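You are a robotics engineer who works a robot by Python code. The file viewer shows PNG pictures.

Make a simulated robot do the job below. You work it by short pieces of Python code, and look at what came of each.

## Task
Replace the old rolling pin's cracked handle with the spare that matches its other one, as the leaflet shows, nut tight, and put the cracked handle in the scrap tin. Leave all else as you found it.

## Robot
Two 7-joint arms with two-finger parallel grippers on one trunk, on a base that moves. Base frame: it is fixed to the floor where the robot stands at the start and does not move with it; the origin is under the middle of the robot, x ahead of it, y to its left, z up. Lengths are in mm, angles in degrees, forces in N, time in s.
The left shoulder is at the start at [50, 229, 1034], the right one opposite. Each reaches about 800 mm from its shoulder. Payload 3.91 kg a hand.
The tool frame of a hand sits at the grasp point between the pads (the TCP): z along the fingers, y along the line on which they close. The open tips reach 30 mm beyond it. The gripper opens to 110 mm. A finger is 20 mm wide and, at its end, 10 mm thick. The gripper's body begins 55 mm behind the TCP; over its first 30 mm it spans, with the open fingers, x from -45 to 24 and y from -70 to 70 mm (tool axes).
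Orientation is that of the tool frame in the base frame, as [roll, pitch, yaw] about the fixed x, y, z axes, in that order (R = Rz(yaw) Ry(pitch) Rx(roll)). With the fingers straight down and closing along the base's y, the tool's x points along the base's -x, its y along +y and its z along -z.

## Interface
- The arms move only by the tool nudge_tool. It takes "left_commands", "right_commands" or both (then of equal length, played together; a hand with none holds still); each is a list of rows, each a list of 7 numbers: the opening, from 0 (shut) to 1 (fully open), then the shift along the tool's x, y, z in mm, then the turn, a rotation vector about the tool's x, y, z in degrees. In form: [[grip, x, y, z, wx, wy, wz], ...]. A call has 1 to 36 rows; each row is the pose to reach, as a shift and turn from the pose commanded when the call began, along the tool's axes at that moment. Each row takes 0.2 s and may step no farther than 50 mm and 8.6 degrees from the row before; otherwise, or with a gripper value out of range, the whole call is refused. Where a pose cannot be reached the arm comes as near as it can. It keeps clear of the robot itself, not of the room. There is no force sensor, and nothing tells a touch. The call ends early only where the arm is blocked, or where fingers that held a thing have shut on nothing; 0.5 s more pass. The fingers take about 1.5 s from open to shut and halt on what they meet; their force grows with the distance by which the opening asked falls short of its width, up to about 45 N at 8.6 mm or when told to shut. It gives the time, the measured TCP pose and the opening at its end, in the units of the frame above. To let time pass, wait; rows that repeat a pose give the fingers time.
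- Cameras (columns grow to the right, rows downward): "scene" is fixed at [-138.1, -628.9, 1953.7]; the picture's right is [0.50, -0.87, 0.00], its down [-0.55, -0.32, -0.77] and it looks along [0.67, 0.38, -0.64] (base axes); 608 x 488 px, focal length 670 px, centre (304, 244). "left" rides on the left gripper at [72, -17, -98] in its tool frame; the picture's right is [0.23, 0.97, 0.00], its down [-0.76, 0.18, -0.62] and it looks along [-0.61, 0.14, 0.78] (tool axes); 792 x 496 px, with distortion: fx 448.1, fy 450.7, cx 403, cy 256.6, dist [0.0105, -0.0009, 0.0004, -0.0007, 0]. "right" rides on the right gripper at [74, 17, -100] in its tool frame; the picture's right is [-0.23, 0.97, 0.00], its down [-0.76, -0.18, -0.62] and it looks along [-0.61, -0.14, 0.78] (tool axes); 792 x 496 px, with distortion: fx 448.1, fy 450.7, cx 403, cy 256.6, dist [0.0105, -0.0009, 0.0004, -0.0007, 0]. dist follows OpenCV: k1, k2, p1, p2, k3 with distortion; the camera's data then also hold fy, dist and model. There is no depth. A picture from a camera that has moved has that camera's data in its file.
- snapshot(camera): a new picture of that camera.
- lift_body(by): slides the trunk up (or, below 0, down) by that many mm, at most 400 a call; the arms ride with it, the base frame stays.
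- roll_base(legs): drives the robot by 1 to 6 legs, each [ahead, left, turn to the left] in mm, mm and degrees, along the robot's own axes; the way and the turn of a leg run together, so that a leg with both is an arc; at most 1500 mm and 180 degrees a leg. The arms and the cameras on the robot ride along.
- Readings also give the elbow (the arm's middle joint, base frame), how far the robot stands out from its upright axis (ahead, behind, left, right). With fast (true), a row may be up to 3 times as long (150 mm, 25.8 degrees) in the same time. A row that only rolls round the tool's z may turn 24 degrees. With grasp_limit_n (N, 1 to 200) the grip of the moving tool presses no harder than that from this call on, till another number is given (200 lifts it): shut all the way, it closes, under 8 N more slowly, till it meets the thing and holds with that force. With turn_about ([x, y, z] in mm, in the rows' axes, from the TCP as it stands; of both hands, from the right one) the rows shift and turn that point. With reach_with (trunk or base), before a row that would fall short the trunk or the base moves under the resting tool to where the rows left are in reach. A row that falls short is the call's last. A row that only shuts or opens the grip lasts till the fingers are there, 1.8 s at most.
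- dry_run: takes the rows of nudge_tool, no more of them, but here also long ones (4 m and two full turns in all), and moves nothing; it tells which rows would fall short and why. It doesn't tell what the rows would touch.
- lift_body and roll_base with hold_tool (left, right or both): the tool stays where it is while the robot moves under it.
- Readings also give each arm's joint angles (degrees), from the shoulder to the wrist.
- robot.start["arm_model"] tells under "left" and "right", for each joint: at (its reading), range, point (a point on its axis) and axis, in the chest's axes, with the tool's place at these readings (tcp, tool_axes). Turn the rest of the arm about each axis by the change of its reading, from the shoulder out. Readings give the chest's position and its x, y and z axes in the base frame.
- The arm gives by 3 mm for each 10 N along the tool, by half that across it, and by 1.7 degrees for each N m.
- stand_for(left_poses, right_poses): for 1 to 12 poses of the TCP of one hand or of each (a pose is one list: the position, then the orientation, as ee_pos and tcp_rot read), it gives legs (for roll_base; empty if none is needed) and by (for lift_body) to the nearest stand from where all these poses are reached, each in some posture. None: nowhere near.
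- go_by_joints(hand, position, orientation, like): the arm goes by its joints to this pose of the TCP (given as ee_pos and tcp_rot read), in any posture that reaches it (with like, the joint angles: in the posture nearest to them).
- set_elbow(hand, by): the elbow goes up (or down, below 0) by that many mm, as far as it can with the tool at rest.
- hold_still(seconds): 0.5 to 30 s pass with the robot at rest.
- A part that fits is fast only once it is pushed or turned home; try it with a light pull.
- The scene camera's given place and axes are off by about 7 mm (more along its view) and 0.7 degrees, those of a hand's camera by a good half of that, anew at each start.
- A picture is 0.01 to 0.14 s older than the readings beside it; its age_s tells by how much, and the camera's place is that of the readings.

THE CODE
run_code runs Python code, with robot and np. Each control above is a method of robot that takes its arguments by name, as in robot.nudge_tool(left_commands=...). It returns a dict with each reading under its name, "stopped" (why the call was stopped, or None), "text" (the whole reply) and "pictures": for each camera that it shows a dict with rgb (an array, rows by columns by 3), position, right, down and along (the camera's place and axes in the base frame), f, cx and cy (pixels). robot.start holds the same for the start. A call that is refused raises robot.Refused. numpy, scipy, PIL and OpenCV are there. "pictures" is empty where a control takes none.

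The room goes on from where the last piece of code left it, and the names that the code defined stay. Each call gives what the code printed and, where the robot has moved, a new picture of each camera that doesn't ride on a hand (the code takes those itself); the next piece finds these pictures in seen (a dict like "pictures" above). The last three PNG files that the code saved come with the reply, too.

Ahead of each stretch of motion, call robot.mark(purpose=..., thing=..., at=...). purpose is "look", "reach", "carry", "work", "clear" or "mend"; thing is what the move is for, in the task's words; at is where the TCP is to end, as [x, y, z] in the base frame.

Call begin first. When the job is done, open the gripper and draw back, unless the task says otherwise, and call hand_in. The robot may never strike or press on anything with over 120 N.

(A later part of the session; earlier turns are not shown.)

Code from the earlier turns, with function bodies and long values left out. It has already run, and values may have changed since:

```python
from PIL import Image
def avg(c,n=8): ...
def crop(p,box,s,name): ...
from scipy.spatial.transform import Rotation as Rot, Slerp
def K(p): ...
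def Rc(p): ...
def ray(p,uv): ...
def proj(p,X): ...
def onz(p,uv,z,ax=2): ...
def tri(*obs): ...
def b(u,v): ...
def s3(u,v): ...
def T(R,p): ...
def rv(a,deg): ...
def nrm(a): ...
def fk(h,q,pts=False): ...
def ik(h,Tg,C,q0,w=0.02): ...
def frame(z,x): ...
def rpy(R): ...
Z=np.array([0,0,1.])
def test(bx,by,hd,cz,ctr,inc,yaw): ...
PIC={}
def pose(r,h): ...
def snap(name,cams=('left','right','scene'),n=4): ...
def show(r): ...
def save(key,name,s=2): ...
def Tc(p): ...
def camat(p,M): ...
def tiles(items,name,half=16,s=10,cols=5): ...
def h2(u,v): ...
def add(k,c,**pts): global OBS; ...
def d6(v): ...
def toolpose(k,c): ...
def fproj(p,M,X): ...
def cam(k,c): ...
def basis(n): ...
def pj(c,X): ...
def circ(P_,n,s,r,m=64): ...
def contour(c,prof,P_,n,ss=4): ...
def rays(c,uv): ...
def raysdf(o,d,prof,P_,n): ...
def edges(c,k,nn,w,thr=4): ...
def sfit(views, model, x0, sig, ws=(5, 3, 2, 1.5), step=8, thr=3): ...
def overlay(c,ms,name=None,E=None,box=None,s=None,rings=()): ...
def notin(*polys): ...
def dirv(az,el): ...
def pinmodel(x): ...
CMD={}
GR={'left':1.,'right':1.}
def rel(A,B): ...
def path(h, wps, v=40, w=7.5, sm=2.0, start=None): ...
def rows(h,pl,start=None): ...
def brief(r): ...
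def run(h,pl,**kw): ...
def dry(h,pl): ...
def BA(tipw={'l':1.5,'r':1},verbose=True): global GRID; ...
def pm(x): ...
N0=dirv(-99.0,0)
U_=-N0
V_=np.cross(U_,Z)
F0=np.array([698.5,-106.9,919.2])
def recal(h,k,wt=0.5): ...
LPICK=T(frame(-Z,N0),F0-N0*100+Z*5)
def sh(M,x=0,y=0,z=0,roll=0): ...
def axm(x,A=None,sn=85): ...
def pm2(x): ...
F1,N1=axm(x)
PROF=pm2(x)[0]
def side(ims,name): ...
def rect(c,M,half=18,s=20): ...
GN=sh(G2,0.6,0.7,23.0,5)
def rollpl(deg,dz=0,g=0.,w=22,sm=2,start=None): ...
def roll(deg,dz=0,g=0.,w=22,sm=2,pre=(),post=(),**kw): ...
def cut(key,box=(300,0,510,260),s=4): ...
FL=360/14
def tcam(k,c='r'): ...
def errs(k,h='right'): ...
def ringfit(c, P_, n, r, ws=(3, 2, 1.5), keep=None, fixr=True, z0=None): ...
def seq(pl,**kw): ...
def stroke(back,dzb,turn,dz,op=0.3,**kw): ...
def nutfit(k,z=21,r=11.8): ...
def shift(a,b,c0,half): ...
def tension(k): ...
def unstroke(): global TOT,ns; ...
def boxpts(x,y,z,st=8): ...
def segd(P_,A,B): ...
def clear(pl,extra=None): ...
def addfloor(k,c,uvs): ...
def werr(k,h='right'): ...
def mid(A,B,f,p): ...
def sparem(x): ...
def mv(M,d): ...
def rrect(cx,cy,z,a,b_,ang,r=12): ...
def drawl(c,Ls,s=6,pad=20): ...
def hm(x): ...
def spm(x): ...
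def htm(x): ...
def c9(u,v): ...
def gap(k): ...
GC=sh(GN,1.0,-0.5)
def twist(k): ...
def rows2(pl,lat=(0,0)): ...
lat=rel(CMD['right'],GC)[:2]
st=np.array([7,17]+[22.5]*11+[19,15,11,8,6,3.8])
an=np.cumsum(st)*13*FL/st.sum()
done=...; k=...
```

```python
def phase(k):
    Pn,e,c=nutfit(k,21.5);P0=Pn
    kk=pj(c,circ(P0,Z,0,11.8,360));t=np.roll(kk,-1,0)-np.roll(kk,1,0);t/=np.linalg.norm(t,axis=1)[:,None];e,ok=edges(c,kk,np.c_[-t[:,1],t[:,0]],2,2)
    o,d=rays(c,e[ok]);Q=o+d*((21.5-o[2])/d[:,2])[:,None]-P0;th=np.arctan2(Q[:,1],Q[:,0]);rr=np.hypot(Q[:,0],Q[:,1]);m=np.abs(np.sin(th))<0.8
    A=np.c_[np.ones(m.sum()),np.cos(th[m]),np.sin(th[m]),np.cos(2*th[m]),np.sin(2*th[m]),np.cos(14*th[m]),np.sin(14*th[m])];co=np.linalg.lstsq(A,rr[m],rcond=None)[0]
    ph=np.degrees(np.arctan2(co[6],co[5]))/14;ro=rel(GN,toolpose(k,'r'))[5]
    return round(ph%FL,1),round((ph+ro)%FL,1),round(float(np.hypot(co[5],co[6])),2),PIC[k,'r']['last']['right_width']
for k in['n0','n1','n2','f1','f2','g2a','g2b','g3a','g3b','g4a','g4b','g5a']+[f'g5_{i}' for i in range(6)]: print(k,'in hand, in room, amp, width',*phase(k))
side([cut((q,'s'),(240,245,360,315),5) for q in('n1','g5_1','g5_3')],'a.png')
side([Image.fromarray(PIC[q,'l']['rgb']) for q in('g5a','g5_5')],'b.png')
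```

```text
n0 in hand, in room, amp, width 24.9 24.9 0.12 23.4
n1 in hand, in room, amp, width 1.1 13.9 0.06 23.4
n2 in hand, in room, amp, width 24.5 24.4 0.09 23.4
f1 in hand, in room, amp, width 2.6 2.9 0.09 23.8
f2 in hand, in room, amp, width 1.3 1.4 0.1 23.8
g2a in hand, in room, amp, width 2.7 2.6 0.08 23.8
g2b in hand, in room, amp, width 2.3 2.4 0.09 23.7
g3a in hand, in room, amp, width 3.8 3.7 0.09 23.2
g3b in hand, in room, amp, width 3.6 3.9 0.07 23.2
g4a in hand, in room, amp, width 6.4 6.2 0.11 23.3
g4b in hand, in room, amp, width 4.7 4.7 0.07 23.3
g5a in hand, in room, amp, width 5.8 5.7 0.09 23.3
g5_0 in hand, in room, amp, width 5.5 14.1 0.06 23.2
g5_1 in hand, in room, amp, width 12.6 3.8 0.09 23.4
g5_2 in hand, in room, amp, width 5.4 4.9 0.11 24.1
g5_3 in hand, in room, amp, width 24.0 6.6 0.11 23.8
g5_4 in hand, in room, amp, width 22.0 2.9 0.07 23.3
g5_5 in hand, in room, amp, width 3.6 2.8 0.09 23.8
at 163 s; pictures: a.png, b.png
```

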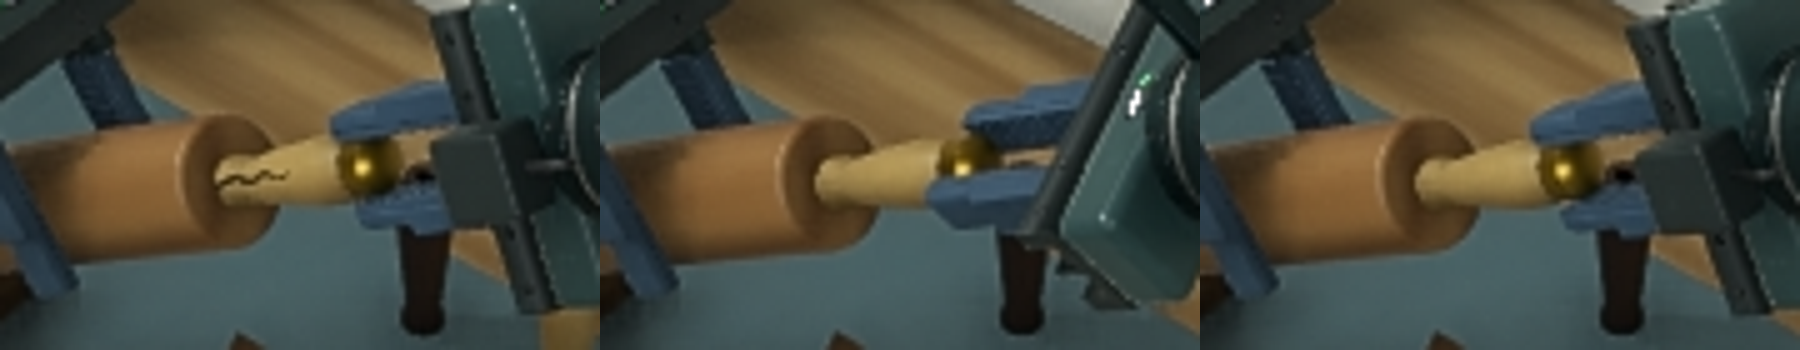

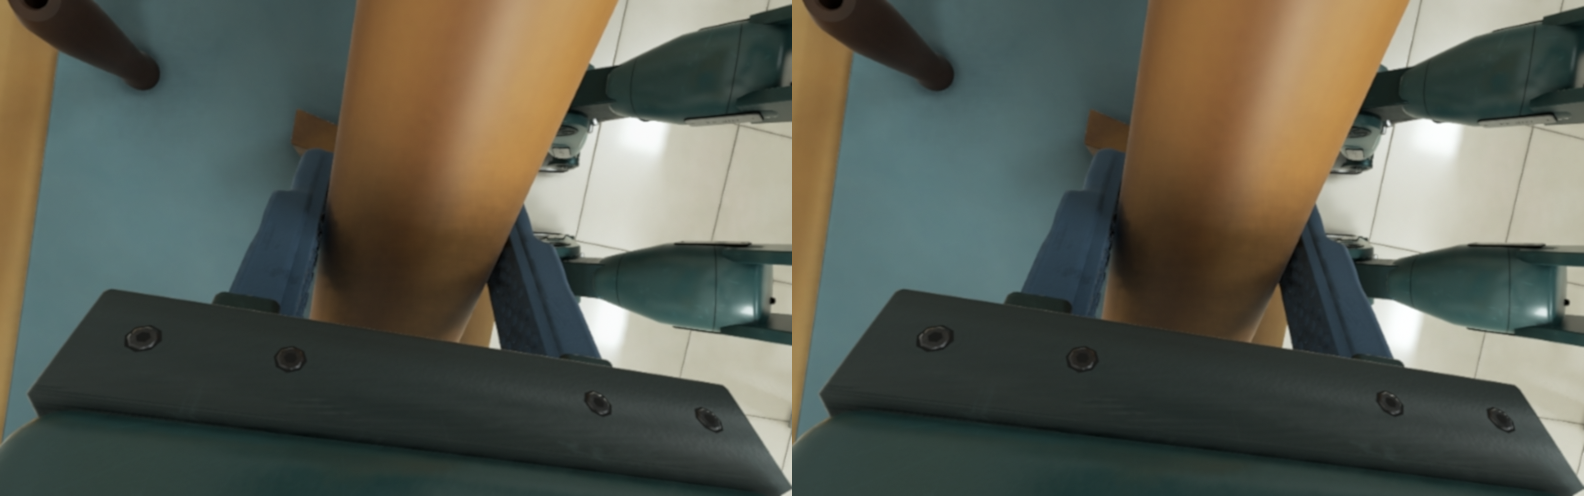

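```python
M=CMD['right'].copy();GO=sh(M,z=-110)
robot.mark(purpose='clear',thing='nut',at=GO[:3,3].round().tolist())
GR['right']=0.36
r=run('right',[(M,0.36)]+path('right',[(GO,0.8)],v=28,sm=2));snap('k0')
print('roller',shift(PIC['p6','s']['rgb'],PIC['k0','s']['rgb'],(281,279),(6,9)),'nut hl',shift(PIC['p6','s']['rgb'],PIC['k0','s']['rgb'],(312,278),(3,3)),'far end',shift(PIC['p6','s']['rgb'],PIC['k0','s']['rgb'],(224,288),(7,12)))
side([cut((k,'s'),(200,250,340,310),6) for k in('p6','k0')],'a.png')
robot.mark(purpose='carry',thing='old rolling pin',at=LPICK[:3,3].round().tolist())
r=run('left',path('left',[(mv(LPICK,Z*38),0.),(mv(LPICK,Z*16),0.,12)],v=25,w=5,sm=2.5));snap('k1');print(werr('k1','left'))
Lm=toolpose('k1','l');overlay(cam('k1','s'),[(PROF,F0+Z*16,N0)],'b.png')
side([Image.fromarray(PIC[q,'l']['rgb']) for q in('p5','k1')],'c.png')
```

```text
t 164.8 stopped None chest z 1143.4
  left [694.8, -26.8, 1021.7] w 53.5 err(tool) [ 1.31 -0.08  1.28  0.26 -0.3  -0.08] q [94.0, 40.4, -89.2, 96.8, -62.2, 67.6, -46.5]
  right [652.7, -286.5, 1197.9] w 88.5 err(tool) [ 0.51 -0.34  0.09  0.09  0.09 -0.09] q [125.8, 67.9, -103.0, 105.0, -33.8, 65.3, 146.5]
roller [0.24 0.65] nut hl [0.62 0.69] far end [0.02 0.05]
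t 167.6 stopped None chest z 1143.3
  left [713.3, -7.6, 940.1] w 53.5 err(tool) [-0.39  0.92  0.1   0.2   0.1  -0.  ] q [100.0, 25.0, -105.7, 91.2, -81.2, 78.2, -34.8]
  right [652.8, -286.0, 1197.7] w 88.5 err(tool) [ 0.38 -0.33  0.62 -0.17  0.12 -0.2 ] q [125.9, 67.7, -103.0, 105.0, -33.8, 65.4, 146.6]
[-0.84  0.53 -0.1  -1.02 -0.21  0.68 -1.14 -0.76  1.03]
at 168 s; pictures: scene, a.png, b.png, c.png
```

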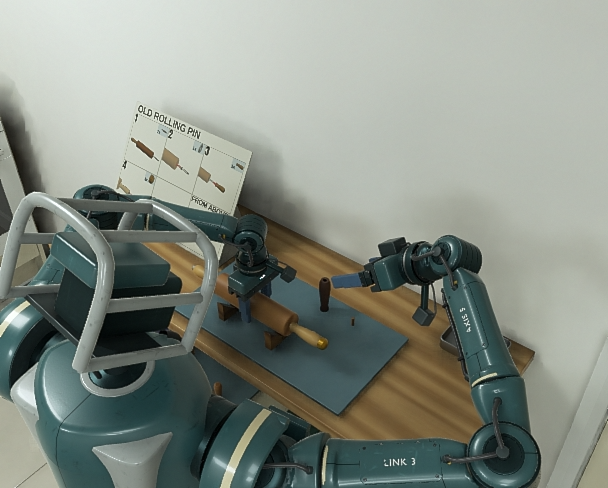

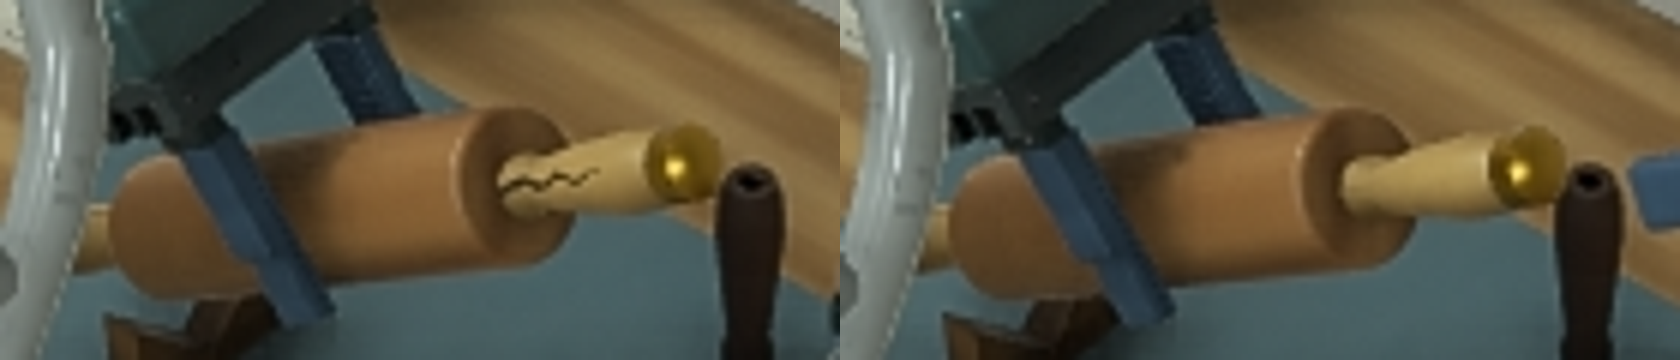

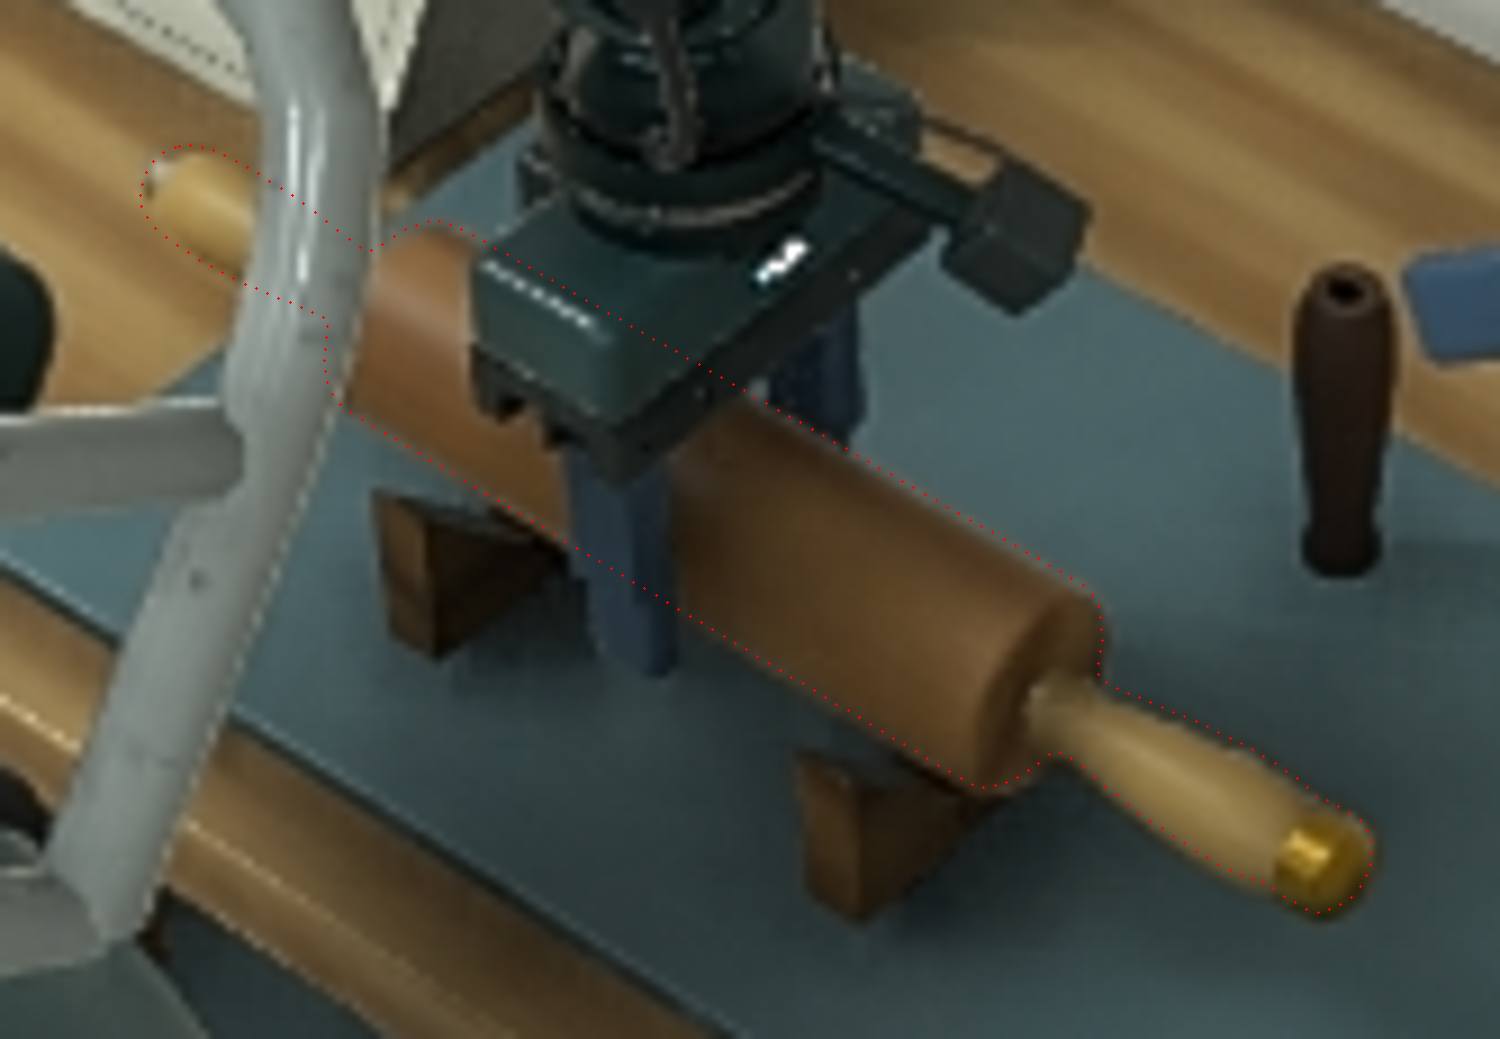

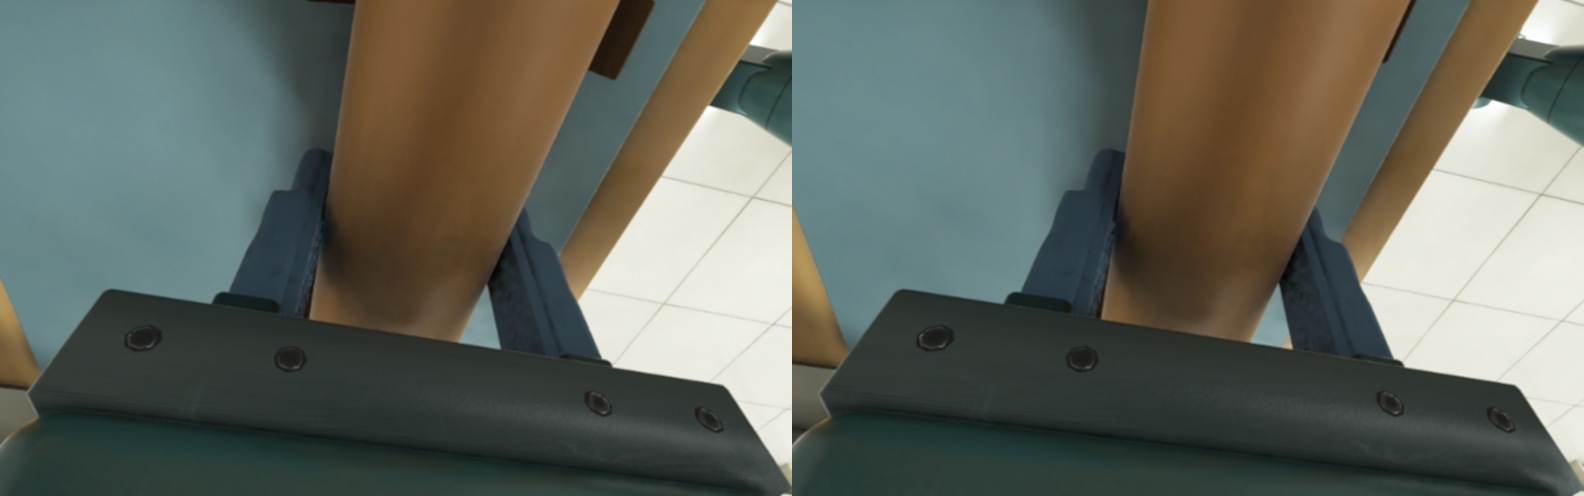

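```python
LP=mv(LPICK,-Z*0.5+V_*0.5)
r=run('left',path('left',[(LP,0.)],v=6,sm=1.5));snap('k2');print(werr('k2','left'))
LU=mv(LP,Z*150-V_*40+U_*30)
robot.mark(purpose='clear',thing='old rolling pin',at=LU[:3,3].round().tolist())
GR['left']=0.72
r=run('left',[(LP,0.72)]+path('left',[(mv(LP,Z*75),0.85,25),(LU,1.0)],v=35,sm=2));snap('k3',n=8)
side([cut((k,'s'),(180,250,380,375),4.5) for k in('p0','k3')],'a.png')
for n,c0,hf in(('nut',(322,348),(5,5)),('roller end',(291,326),(4,9)),('dark',(324,295),(8,20)),('blockR',(270,342),(6,8)),('blockL',(222,314),(6,7)),('tin',(446,338),(6,8))):
    print(n,shift(PIC['p0','s']['rgb'],PIC['k3','s']['rgb'],c0,hf))
save(('k3','l'),'l.png',1);side([cut((k,'s'),(425,300,535,385),7) for k in('p0','e2')],'b.png')
```

```text
t 168.9 stopped None chest z 1143.4
  left [713.6, -8.7, 926.1] w 53.5 err(tool) [ 0.65  0.95 -2.4   0.5   0.3  -0.1 ] q [98.5, 24.8, -106.4, 91.0, -82.5, 76.7, -34.7]
  right [652.4, -286.0, 1197.8] w 88.5 err(tool) [ 0.42  0.07  0.51 -0.15  0.24 -0.23] q [125.9, 67.7, -103.0, 105.0, -33.8, 65.4, 146.6]
[-1.04 -0.49  2.4  -0.99  0.14  2.45 -1.69 -1.16  2.86]
t 171.5 stopped None chest z 1142.7
  left [677.2, 26.0, 1074.9] w 110.1 err(tool) [ 2.07  2.33 -1.2   0.3   0.1  -0.  ] q [113.4, 33.3, -98.4, 98.6, -70.4, 91.6, -34.7]
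  right [652.3, -286.1, 1197.7] w 88.5 err(tool) [ 0.58  0.12  0.48  0.01  0.11 -0.14] q [125.8, 67.8, -103.0, 105.0, -33.8, 65.3, 146.5]
nut [0.3  0.25]
roller end [-0.11  0.49]
dark [-0.28 -0.15]
blockR [-0.24 -0.12]
blockL [-0.25  0.03]
tin [ 0.33 -0.15]
at 172 s; pictures: scene, a.png, l.png, b.png
```

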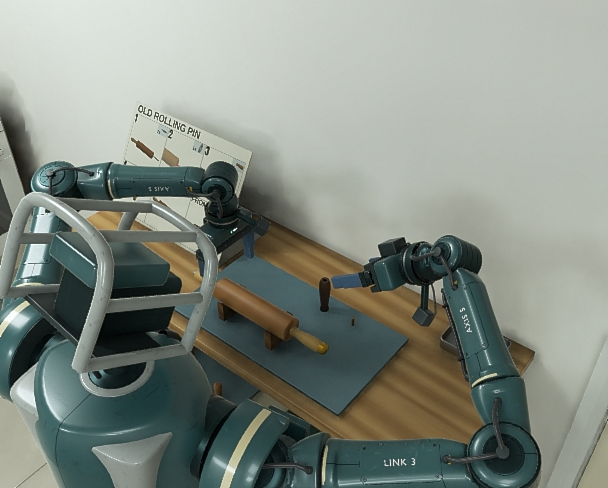

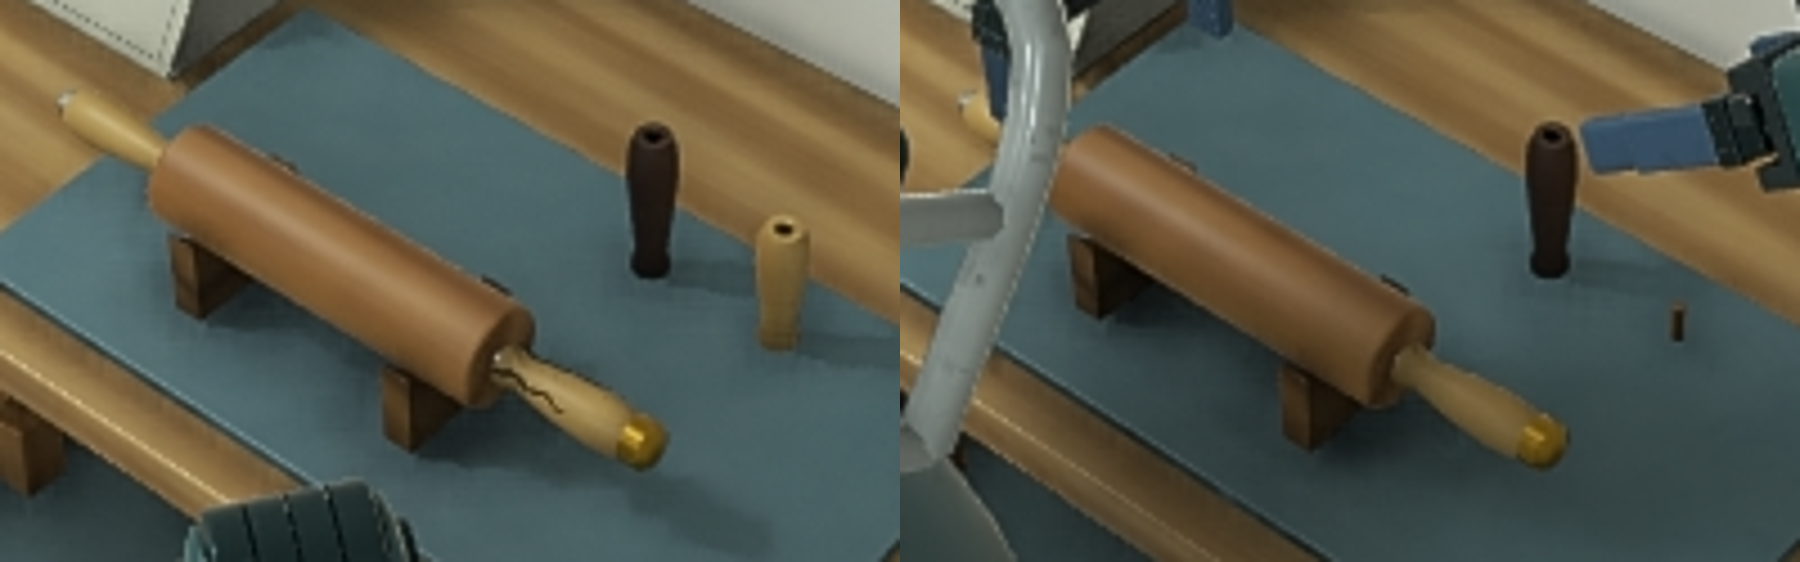

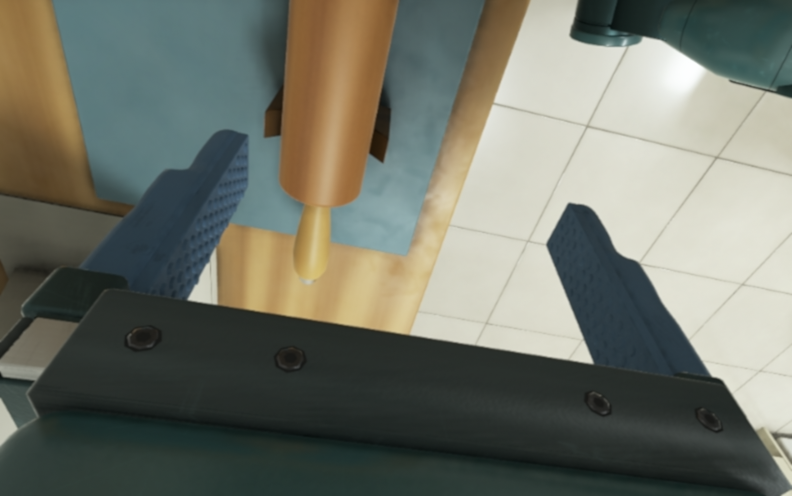

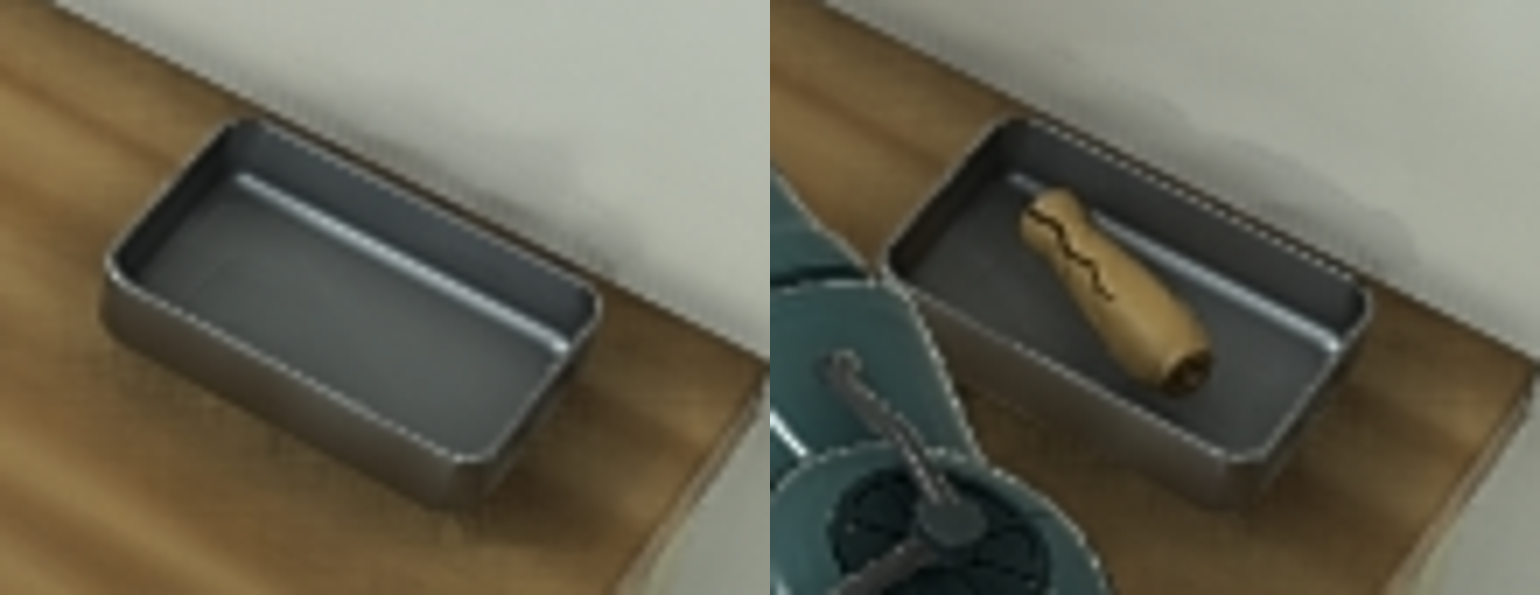

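Request:
hand_in()

```text
Handed in.
```

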